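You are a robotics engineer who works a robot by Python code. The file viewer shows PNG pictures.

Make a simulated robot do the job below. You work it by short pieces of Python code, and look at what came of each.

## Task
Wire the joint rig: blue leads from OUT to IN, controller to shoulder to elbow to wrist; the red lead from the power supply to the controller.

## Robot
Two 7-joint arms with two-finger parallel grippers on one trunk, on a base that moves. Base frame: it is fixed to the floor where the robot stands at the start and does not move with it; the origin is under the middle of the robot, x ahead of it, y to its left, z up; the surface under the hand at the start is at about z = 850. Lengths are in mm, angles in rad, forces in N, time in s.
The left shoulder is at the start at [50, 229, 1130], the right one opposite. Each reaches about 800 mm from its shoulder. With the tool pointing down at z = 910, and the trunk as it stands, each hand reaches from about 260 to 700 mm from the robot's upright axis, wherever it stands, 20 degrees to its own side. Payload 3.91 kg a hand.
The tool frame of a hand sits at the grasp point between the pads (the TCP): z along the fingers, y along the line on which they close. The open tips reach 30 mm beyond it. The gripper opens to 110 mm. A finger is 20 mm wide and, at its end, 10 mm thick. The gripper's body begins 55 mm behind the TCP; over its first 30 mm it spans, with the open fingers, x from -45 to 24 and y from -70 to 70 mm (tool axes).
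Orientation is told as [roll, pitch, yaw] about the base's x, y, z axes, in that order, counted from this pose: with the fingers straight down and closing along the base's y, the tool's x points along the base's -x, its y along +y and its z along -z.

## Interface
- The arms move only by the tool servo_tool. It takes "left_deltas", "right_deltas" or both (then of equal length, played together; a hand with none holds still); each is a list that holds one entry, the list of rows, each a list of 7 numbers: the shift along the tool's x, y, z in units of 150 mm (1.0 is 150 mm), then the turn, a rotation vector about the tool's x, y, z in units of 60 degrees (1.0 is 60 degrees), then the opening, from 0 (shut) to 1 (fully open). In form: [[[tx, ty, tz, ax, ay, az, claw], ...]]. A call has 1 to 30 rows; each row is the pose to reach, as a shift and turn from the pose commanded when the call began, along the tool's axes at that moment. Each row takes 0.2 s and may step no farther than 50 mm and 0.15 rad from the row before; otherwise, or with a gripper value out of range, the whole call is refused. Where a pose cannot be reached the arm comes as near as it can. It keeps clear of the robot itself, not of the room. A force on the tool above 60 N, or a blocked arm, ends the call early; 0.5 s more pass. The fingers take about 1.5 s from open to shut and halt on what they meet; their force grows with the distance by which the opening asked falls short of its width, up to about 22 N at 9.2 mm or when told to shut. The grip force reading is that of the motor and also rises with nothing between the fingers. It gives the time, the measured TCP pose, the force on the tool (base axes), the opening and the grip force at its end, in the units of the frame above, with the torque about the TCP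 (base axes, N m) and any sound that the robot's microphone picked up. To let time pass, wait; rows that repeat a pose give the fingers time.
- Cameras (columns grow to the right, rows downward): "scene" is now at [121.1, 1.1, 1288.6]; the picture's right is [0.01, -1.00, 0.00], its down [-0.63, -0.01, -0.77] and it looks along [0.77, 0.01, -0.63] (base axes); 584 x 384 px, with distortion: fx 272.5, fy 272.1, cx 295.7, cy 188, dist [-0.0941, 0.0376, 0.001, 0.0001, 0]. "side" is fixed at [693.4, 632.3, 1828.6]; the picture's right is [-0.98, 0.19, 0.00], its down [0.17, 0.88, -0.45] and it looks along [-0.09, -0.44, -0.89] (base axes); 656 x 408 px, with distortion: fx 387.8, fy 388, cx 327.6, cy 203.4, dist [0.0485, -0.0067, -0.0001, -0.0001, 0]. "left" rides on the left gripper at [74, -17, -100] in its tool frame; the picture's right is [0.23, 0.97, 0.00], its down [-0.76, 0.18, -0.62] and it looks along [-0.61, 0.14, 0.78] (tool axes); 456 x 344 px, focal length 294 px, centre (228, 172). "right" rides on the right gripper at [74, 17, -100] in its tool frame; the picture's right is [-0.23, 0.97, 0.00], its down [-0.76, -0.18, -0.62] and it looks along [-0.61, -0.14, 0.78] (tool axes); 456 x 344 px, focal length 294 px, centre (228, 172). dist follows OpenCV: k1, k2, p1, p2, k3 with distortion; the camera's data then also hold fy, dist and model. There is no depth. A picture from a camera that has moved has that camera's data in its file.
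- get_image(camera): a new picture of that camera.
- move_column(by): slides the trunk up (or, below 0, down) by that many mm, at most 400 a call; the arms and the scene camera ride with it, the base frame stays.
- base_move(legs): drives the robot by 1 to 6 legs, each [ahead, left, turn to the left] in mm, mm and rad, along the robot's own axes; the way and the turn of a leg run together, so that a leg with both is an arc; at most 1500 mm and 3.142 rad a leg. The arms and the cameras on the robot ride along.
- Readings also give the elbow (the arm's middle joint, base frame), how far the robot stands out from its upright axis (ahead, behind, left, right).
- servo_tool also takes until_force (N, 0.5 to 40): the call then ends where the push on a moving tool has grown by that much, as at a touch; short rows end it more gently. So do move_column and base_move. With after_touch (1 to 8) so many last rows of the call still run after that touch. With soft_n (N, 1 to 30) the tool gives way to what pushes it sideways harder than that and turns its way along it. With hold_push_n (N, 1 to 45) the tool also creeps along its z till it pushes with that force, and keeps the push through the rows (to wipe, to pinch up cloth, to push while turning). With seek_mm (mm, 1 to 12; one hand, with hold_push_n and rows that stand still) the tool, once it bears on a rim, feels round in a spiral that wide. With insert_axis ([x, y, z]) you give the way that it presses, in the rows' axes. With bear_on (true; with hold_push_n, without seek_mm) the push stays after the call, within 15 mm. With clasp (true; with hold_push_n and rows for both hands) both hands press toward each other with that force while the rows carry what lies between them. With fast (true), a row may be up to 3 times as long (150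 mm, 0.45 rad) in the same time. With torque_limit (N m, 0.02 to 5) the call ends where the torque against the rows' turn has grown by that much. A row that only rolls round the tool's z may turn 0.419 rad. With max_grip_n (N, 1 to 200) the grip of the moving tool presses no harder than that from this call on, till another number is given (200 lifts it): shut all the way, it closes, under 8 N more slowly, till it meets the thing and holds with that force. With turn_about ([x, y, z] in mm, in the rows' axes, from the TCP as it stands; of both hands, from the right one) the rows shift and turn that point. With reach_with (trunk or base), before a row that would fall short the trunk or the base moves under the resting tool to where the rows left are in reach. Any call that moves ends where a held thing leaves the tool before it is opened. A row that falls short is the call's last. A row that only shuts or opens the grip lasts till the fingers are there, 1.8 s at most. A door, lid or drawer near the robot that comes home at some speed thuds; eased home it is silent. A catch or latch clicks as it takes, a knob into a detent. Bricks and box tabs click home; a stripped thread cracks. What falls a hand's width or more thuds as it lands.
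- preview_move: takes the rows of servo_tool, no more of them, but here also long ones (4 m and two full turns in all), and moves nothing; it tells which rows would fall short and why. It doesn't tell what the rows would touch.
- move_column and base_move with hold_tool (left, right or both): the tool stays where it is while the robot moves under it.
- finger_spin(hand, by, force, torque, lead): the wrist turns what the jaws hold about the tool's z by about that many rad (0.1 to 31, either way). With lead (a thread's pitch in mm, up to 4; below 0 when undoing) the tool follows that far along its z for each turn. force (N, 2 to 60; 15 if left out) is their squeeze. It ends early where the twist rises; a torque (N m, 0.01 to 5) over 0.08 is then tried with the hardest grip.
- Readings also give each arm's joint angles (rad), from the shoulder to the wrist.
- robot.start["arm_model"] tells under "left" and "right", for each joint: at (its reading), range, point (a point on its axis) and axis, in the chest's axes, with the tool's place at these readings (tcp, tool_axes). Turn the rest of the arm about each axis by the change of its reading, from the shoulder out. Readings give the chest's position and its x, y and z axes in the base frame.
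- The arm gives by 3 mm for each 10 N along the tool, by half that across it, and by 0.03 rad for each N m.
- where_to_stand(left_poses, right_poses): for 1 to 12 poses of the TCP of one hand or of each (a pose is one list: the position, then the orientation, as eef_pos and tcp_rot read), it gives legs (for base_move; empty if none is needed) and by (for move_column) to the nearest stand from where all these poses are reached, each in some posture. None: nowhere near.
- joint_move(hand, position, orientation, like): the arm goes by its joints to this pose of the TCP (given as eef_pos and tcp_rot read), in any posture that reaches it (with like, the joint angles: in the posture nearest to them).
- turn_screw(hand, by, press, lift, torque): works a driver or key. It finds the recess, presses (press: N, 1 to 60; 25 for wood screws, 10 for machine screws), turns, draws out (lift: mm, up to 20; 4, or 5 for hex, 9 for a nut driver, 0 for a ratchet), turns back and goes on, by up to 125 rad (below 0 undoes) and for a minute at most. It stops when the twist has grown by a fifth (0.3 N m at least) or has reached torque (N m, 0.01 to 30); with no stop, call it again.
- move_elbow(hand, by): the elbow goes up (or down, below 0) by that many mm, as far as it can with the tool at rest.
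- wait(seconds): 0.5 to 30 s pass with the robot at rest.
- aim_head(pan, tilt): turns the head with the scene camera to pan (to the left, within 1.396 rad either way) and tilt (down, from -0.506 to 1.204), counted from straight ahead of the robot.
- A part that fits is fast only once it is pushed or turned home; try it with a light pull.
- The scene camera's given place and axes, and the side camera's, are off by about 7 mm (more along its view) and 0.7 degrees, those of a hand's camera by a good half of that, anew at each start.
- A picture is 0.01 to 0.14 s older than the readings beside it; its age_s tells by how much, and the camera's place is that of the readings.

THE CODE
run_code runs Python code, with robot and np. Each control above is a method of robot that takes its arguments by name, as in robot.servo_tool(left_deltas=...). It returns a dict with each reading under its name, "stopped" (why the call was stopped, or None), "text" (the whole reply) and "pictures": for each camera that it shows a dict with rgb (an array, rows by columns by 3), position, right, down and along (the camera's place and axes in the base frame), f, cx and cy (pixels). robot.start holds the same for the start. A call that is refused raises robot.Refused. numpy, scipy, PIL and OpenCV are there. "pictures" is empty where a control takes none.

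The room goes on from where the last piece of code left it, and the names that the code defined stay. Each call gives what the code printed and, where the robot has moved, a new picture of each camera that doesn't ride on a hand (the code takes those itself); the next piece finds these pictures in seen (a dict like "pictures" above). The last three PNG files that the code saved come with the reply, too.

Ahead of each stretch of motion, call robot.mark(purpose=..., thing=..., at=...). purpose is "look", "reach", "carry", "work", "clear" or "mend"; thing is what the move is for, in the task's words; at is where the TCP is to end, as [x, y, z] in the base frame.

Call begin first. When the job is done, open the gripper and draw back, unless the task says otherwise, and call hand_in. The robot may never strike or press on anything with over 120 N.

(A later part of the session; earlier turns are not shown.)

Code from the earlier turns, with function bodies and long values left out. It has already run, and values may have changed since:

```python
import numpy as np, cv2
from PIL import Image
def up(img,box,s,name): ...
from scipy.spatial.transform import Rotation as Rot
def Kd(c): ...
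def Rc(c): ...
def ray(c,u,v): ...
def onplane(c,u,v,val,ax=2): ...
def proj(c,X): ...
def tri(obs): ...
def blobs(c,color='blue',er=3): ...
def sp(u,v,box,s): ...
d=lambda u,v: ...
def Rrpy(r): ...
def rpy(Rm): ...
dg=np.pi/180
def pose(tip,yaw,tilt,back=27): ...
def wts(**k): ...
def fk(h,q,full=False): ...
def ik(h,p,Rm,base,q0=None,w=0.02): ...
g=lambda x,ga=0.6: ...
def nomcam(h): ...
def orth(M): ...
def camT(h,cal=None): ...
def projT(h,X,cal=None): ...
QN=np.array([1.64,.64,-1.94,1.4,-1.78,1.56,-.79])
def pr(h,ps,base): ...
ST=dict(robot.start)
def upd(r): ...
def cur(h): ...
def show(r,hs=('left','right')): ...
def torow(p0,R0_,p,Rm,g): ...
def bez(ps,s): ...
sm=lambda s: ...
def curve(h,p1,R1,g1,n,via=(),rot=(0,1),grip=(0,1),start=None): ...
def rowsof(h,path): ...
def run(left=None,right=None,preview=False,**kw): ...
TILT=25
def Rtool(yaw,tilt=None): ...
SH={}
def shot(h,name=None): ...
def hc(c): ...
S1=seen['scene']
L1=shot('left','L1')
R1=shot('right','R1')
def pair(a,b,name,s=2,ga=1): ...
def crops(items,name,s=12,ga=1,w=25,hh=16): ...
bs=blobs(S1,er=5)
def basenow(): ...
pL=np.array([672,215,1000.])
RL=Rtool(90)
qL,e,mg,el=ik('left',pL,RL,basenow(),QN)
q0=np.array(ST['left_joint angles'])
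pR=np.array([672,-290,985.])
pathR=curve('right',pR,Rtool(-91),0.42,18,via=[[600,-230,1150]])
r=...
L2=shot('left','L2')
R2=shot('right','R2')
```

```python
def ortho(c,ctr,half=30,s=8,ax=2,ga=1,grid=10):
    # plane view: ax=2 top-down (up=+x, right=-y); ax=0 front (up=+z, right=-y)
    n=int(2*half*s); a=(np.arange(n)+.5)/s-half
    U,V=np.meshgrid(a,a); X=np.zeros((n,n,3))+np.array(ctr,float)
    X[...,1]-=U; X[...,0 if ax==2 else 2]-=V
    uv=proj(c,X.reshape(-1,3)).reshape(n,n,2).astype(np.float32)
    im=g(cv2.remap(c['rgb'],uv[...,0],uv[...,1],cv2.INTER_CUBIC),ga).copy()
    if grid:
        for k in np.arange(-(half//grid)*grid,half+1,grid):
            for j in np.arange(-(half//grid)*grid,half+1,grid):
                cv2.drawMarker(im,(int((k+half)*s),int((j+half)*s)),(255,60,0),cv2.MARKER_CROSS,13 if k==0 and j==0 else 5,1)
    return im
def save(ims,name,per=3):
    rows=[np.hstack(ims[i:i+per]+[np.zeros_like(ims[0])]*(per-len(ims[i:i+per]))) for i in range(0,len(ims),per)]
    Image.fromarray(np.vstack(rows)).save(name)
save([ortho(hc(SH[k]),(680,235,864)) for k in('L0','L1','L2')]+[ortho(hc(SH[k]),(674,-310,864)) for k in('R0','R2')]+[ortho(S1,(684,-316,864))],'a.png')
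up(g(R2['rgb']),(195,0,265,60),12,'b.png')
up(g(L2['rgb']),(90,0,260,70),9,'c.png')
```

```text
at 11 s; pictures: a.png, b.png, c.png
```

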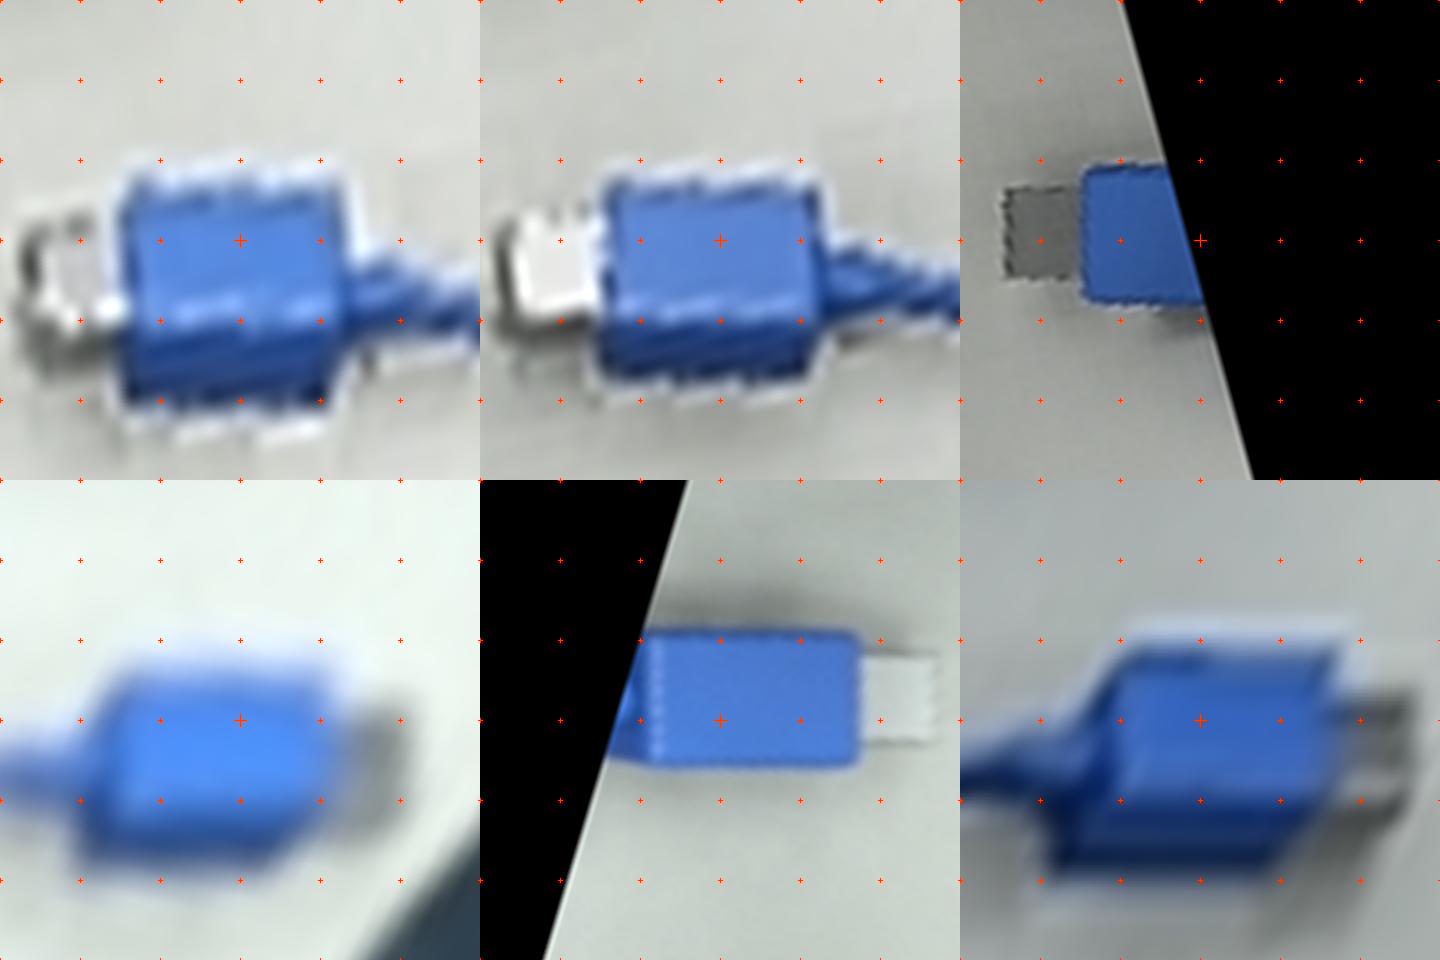

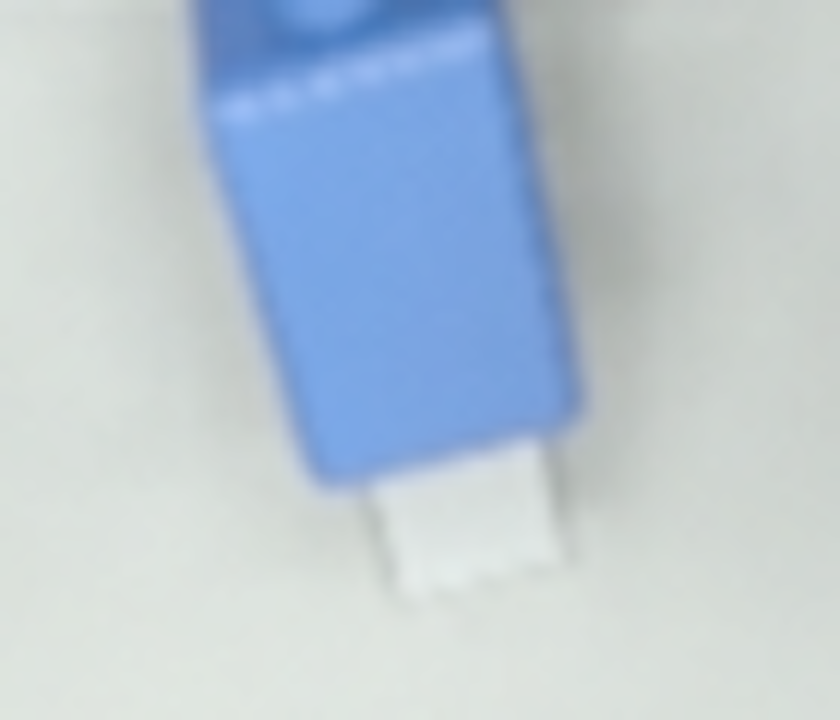

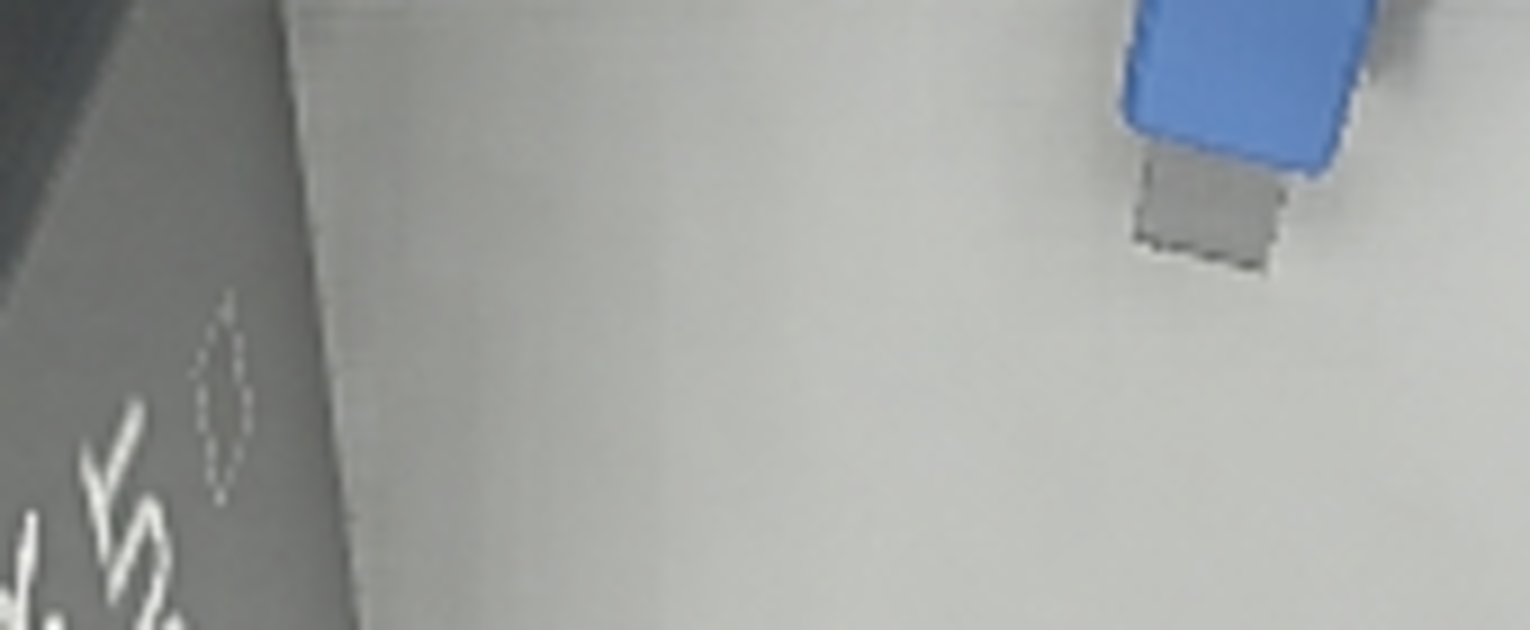

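```python
def dirv(yaw): return np.array([np.cos(yaw*dg),np.sin(yaw*dg),0])
def gpos(xy,yaw,z): return np.array([xy[0],xy[1],z])-12.5*dirv(yaw)
gl=gpos((680.8,238),89,908); gr=gpos((676.7,-316),-90.5,908)
robot.mark(purpose='reach',thing='both plugs of the first blue lead',at=[float(x) for x in gl])
run(left=curve('left',gl,Rtool(89),0.34,8,grip=(0,.8)),right=curve('right',gr,Rtool(-90.5),0.34,8))
L3=shot('left','L3'); R3=shot('right','R3'); pair(L3,R3,'a.png')
save([ortho(hc(SH[k]),(680.8,238,861)) for k in('L1','L2','L3')]+[ortho(hc(SH[k]),(676.7,-316,861)) for k in('R0','R2','R3')],'b.png')
```

```text
t 12.8 stopped: None
  left [679.9, 225.4, 908.5] [  0.06 -25.32  89.04] F [-0.2, 0.0, -0.8] T [0.01, 0.03, 0.01] w 37.0 gf 0.1 q [1.773, 0.407, -2.079, 1.314, -1.571, 1.541, -0.724]
  right [674.9, -305.1, 908.7] [ -0.06 -25.15 -90.24] F [0.2, 0.5, -0.1] T [-0.01, 0.01, -0.01] w 37.3 gf 0.0 q [1.826, 0.571, -2.162, 1.367, -1.587, 1.478, -0.813]
  base [129.2, 1.8, 0.002] [130.6, -0.9, 1130.8]
  > left joints allow a turn about the tool's z of: [2.269, -3.665]
  > right joints allow a turn about the tool's z of: [3.84, -2.094]
at 13 s; pictures: scene, side, a.png, b.png
```

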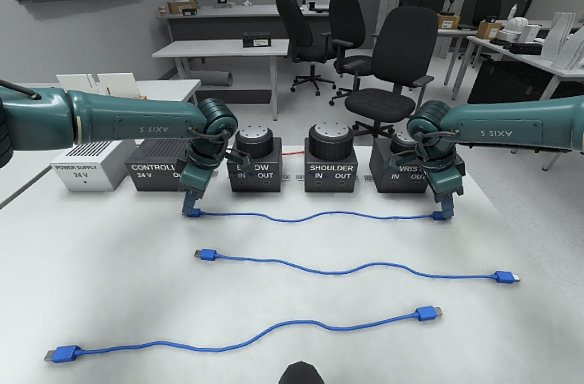

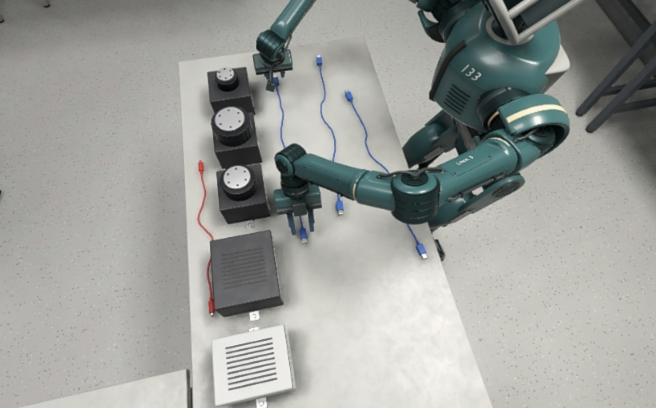

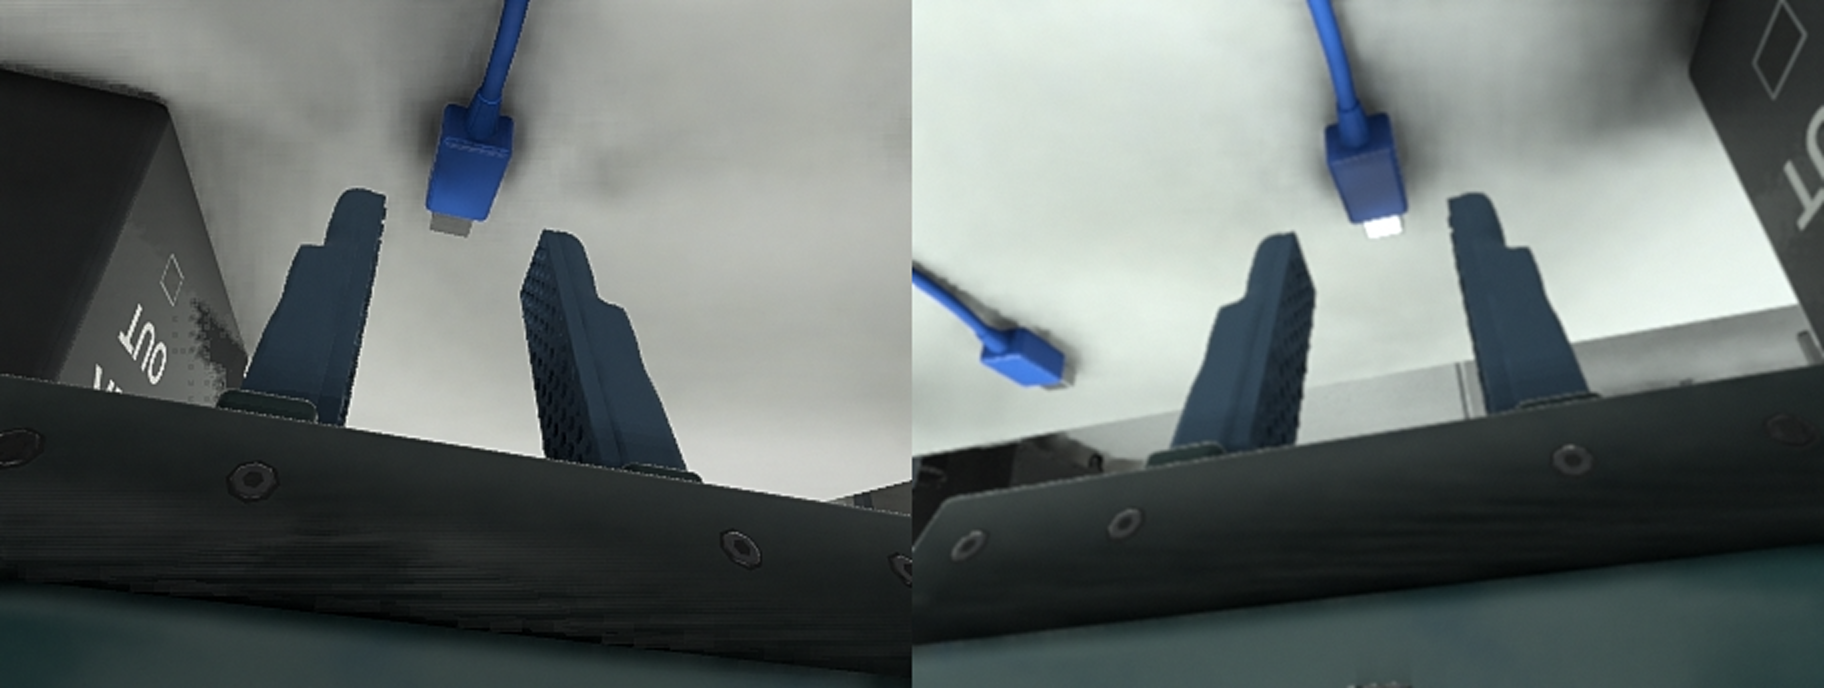

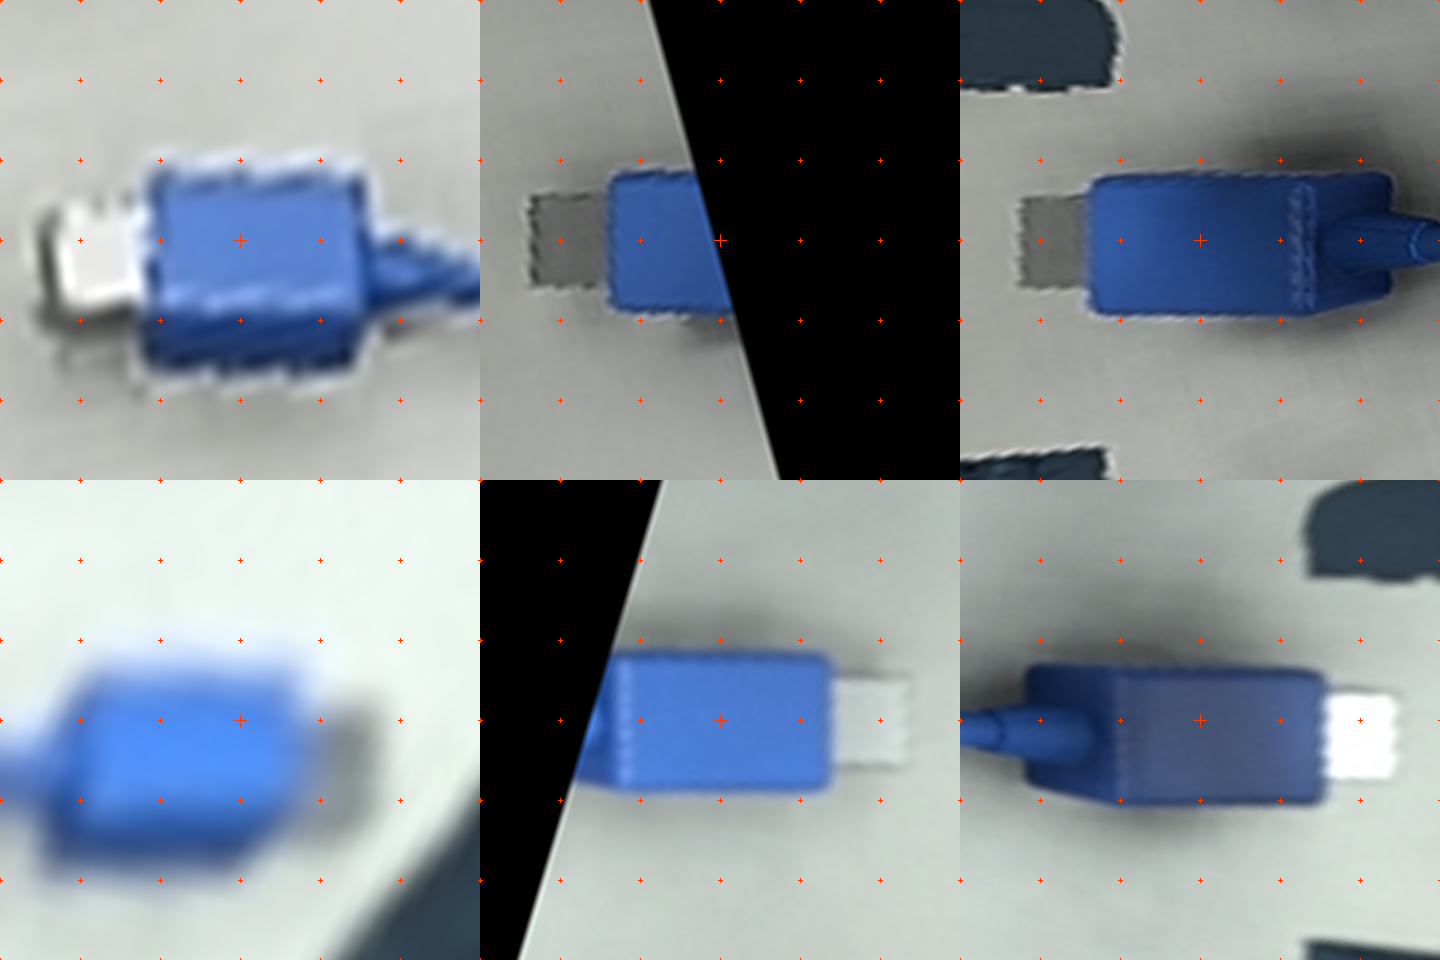

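```python
gl=gpos((680.3,238.2),89.3,883.2); gr=gpos((674.8,-318.2),-90.7,883.2)
robot.mark(purpose='reach',thing='both plugs of the first blue lead',at=[float(x) for x in gl])
pl=curve('left',gl,Rtool(89.3),0.26,4); pr_=curve('right',gr,Rtool(-90.7),0.26,4)
pl.append((gl,Rtool(89.3),0)); pr_.append((gr,Rtool(-90.7),0))
run(left=pl,right=pr_)
L4=shot('left','L4'); R4=shot('right','R4'); pair(L4,R4,'a.png',ga=.75)
save([ortho(hc(SH[k]),(680.8,238,861),ga=.7) for k in('L3','L4')]+[ortho(hc(SH[k]),(676.7,-316,861),ga=.7) for k in('R3','R4')],'b.png',2)
```

```text
t 14.6 stopped: None
  left [680.3, 225.9, 884.5] [  0.06 -24.81  88.92] F [0.0, 0.0, 0.0] T [-0.01, -0.01, 0.0] w 16.7 gf 21.7 q [1.738, 0.393, -2.11, 1.292, -1.573, 1.487, -0.717]
  right [676.9, -303.3, 884.6] [ -0.11 -24.58 -90.81] F [-1.0, 1.5, -0.2] T [-0.04, -0.02, 0.0] w 16.8 gf 21.6 q [1.775, 0.562, -2.166, 1.34, -1.602, 1.438, -0.801]
  base [129.2, 1.8, 0.002] [131.9, 0.2, 1129.2]
  > left joints allow a turn about the tool's z of: [2.269, -3.665]
  > right joints allow a turn about the tool's z of: [3.665, -2.094]
at 15 s; pictures: scene, side, a.png, b.png
```

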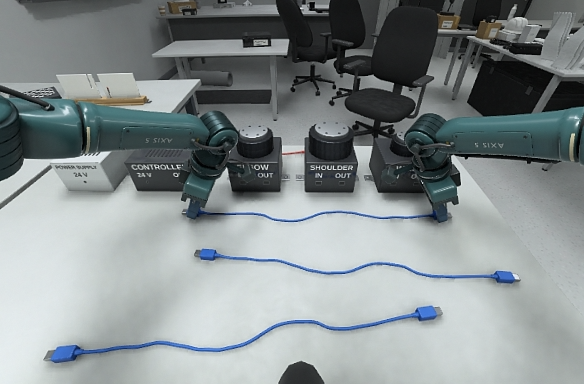

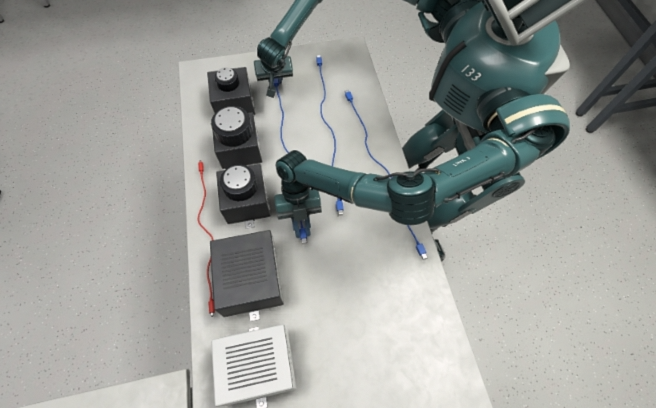

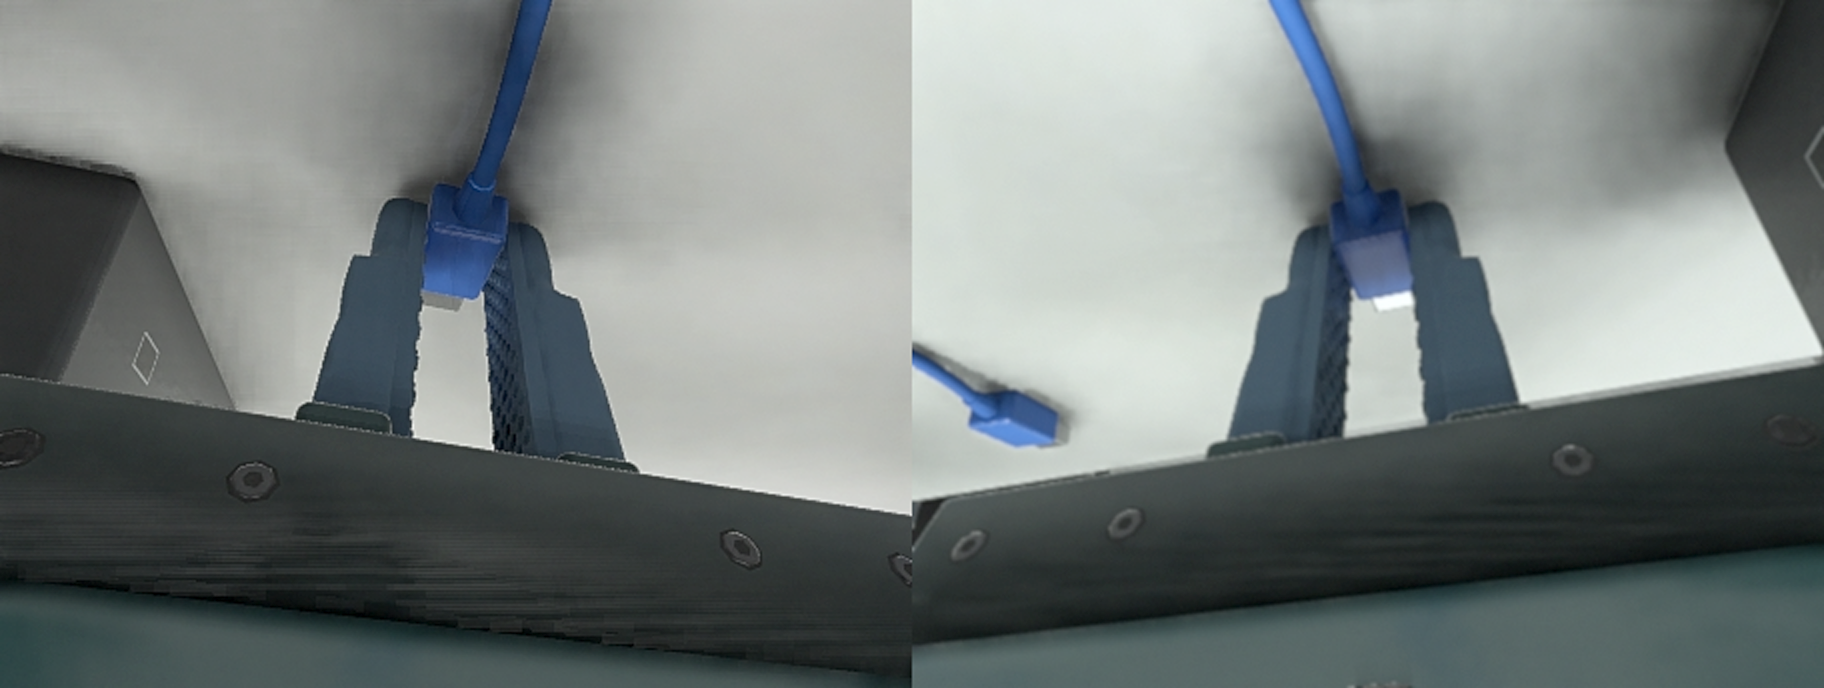

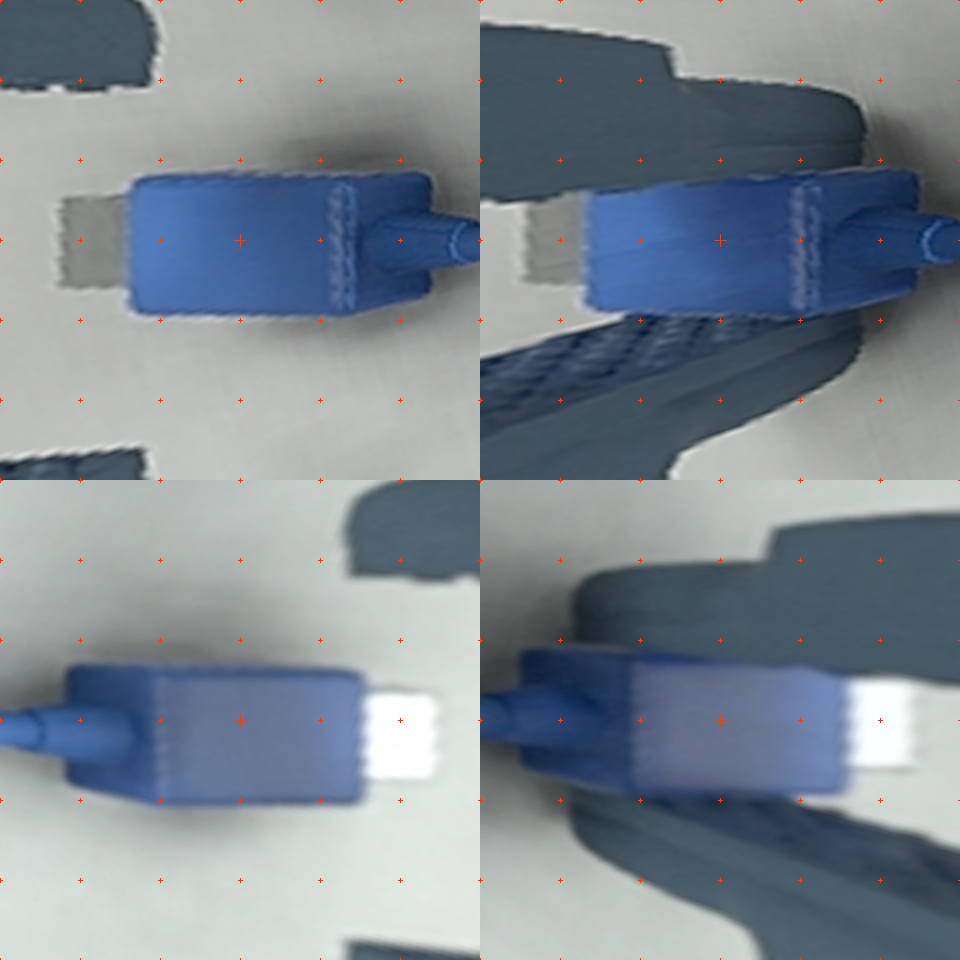

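```python
X0=766
save([ortho(hc(SH[k]),(X0,284,878),half=20,s=10,ax=0,ga=.5,grid=5) for k in('L1','L2','L3','L4')]+[ortho(hc(SH['R3']),(X0,-280,878),half=20,s=10,ax=0,ga=.5,grid=5),ortho(hc(SH['R1']),(X0,-280,878),half=20,s=10,ax=0,ga=.5,grid=5),ortho(hc(SH['R1']),(X0,-42,878),half=20,s=10,ax=0,ga=.5,grid=5),ortho(hc(SH['R1']),(X0,137,878),half=20,s=10,ax=0,ga=.5,grid=5)],'a.png',4)
print(tri([(hc(SH['L1']),196.7,187),(hc(SH['L2']),114.3,43.7),(hc(SH['L3']),85.7,139.5),(hc(SH['L4']),72.5,178.7)]))
```

```text
(array([757.53, 281.49, 881.39]), [np.float64(0.10245260993555683), np.float64(0.3711166656690057), np.float64(0.5395387260233631), np.float64(0.49976733253361916)])
at 15 s; pictures: a.png
```

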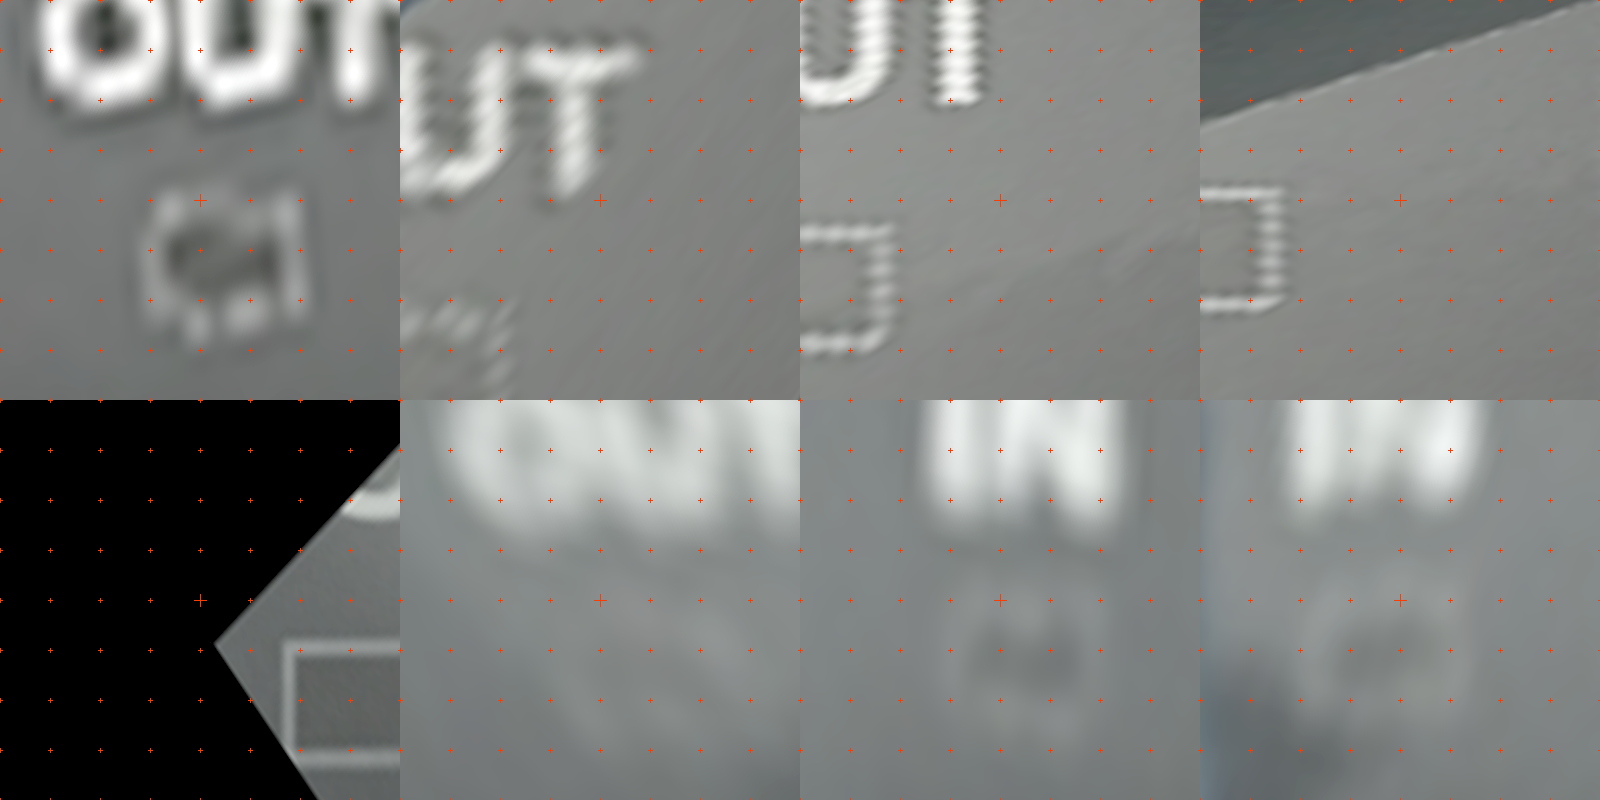

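```python
X0=757.5
o=lambda k,y,**kw: ortho(hc(SH[k]),(X0,y,881.4),half=20,s=10,ax=0,ga=.5,grid=5,**kw)
save([o('L2',281.5),o('L3',281.5),o('L4',281.5),o('R3',-278),o('R1',-278),o('R1',-222),o('R1',-42),o('R1',-98),o('R1',137),o('R1',80),o('L1',137),o('L1',80)],'a.png',4)
```

```text
at 15 s; pictures: a.png
```

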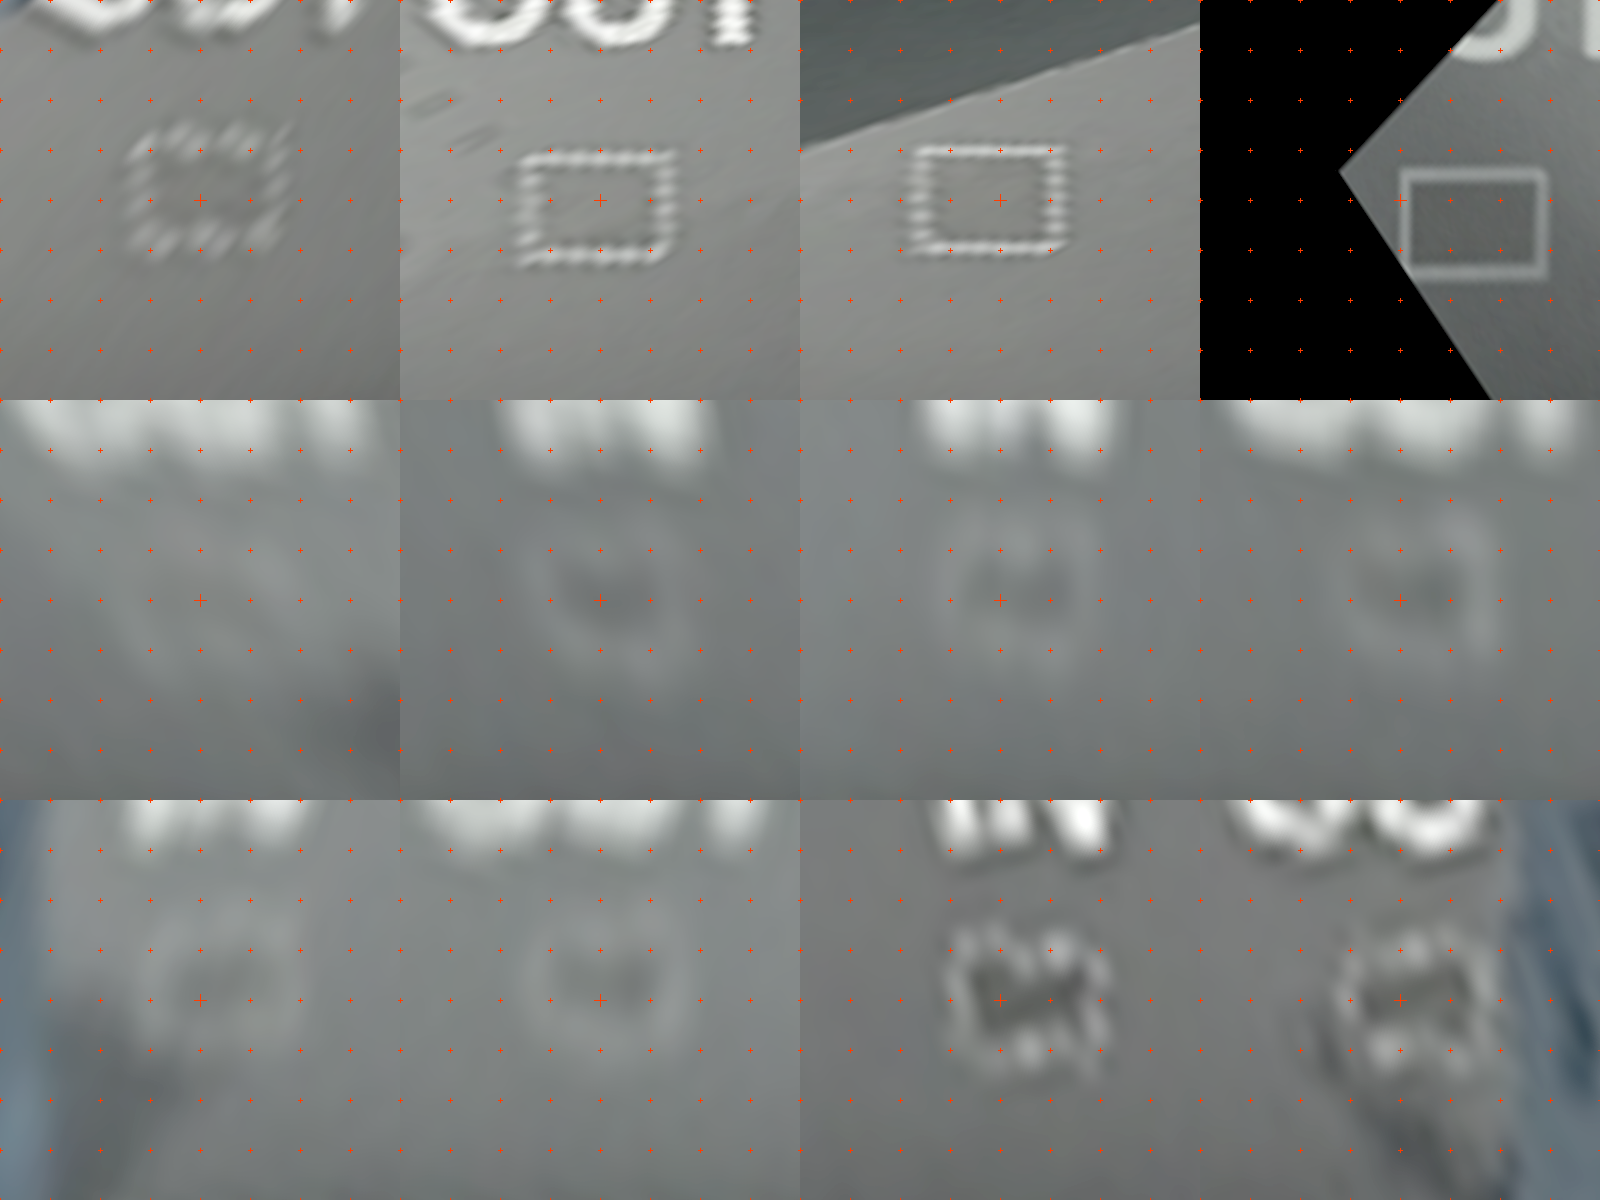

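```python
SOCK={'cout':281.5,'ein':134.5,'eout':78.5,'sin':-44,'sout':-99.5,'win':-223}
ZS=881.4
def pre(name,gap=15): return np.array([X0-gap-38,SOCK[name],ZS+28])
a=pre('cout'); b=pre('sin')
pl=curve('left',a,Rtool(0),0,20,via=[[680,222,930],[672,281,925]],rot=(0.12,0.92))
pr_=curve('right',b,Rtool(0),0,20,via=[[676,-280,950],[665,-44,935]],rot=(0.12,0.92))
r=run(left=pl,right=pr_,preview=True)
if 'every row' in r['text']:
    robot.mark(purpose='carry',thing='first blue lead to controller OUT and shoulder IN',at=[float(x) for x in a])
    run(left=pl,right=pr_)
    L5=shot('left','L5'); R5=shot('right','R5'); pair(L5,R5,'a.png',ga=.7)
```

```text
every row is in reach
t 19.2 stopped: None
  left [704.6, 282.4, 907.8] [  0.4  -25.04   0.06] F [1.0, 0.2, -1.7] T [-0.02, 0.02, -0.04] w 16.7 gf 21.8 q [1.854, 0.836, -2.135, 1.621, -1.751, 0.909, -2.258]
  right [703.8, -44.1, 906.4] [ -0.17 -25.04  -0.11] F [-1.1, -0.4, -0.1] T [0.02, 0.01, -0.03] w 16.8 gf 21.5 q [1.773, 0.25, -2.028, 1.456, -1.77, 1.047, -1.824]
  base [129.2, 1.8, 0.002] [131.5, 0.1, 1129.8]
  > left joints allow a turn about the tool's z of: [0.698, -5.236]
  > right joints allow a turn about the tool's z of: [5.411, -1.047]
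at 19 s; pictures: scene, side, a.png
```

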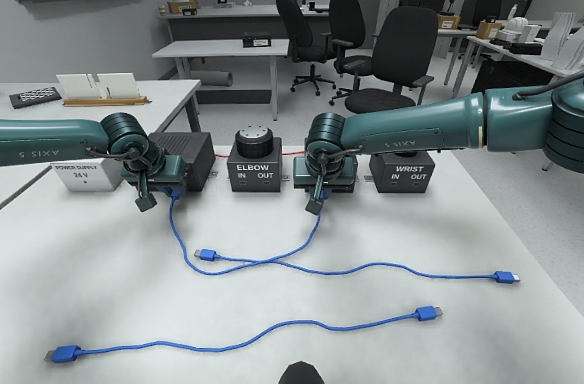

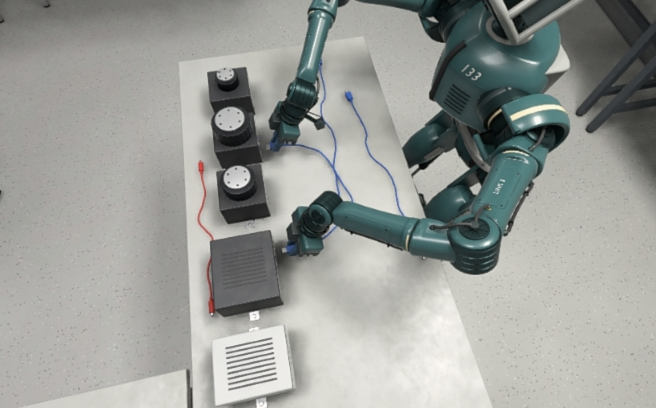

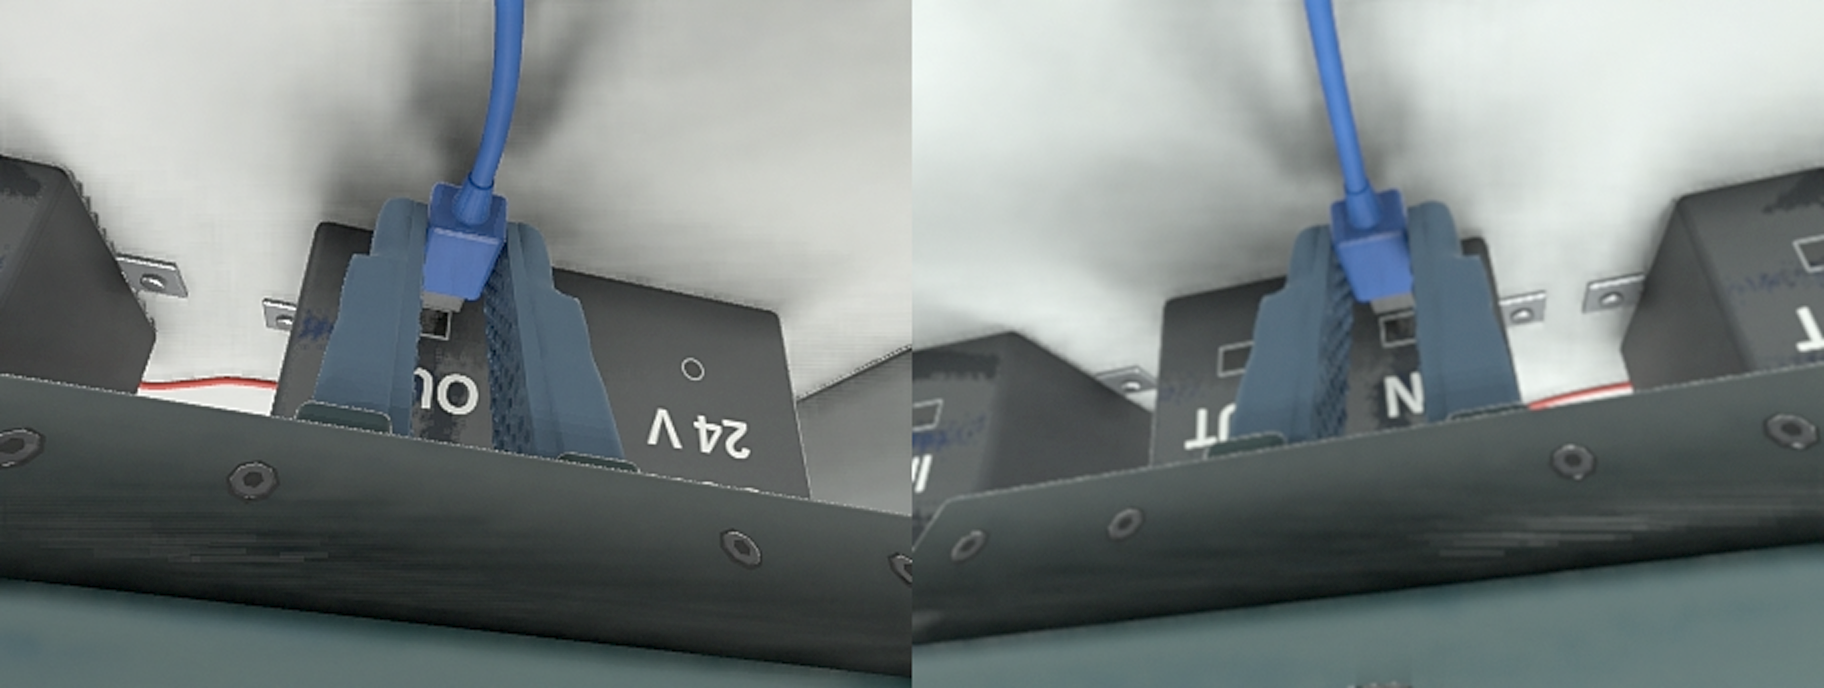

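```python
def overlay(c,pts,ctr,half=30,s=12,ga=.6):
    u0,v0=int(ctr[0])-half,int(ctr[1])-half
    im=g(cv2.resize(c['rgb'][v0:v0+2*half,u0:u0+2*half],None,fx=s,fy=s,interpolation=cv2.INTER_CUBIC),ga).copy()
    for poly,col in pts:
        uv=(proj(hc(c),poly)-[u0,v0]+.5)*s-.5
        cv2.polylines(im,[np.round(uv).astype(np.int32)],True,col,1)
    return im
def rect(ctr,a,b): 
    ctr,a,b=map(np.array,(ctr,a,b)); return np.array([ctr+a+b,ctr+a-b,ctr-a-b,ctr-a+b])
def plugmodel(c,fx=12.5,dz=-28,dy=0,pitch=0):
    Rp=c['R']@Rtool(0).T@Rot.from_euler('y',pitch*dg).as_matrix(); ctr=c['p']+c['R']@Rtool(0).T@np.array([fx,dy,dz])
    W=lambda X:X@Rp.T+ctr
    return [(W(rect([0,0,6],[13.5,0,0],[0,8.6,0])),(255,255,0)),(W(rect([-13.5,0,0],[0,0,6],[0,8.6,0])),(255,255,0)),(W(rect([19.5,0,3.8],[6,0,0],[0,5.8,0])),(0,255,0))]
up(g(L5['rgb'],.6),(195,80,275,180),10,'b.png')
up(g(R5['rgb'],.6),(190,80,270,180),10,'c.png')
o=lambda k,y,**kw: ortho(hc(SH[k]),(X0,y,881.4),half=20,s=10,ax=0,ga=.5,grid=5,**kw)
save([o('L5',281.5),o('L5',371.5),o('R5',-44),o('R5',-99.5),o('R5',78.5),o('R5',-223)],'a.png',3)
```

```text
at 19 s; pictures: b.png, c.png, a.png
```

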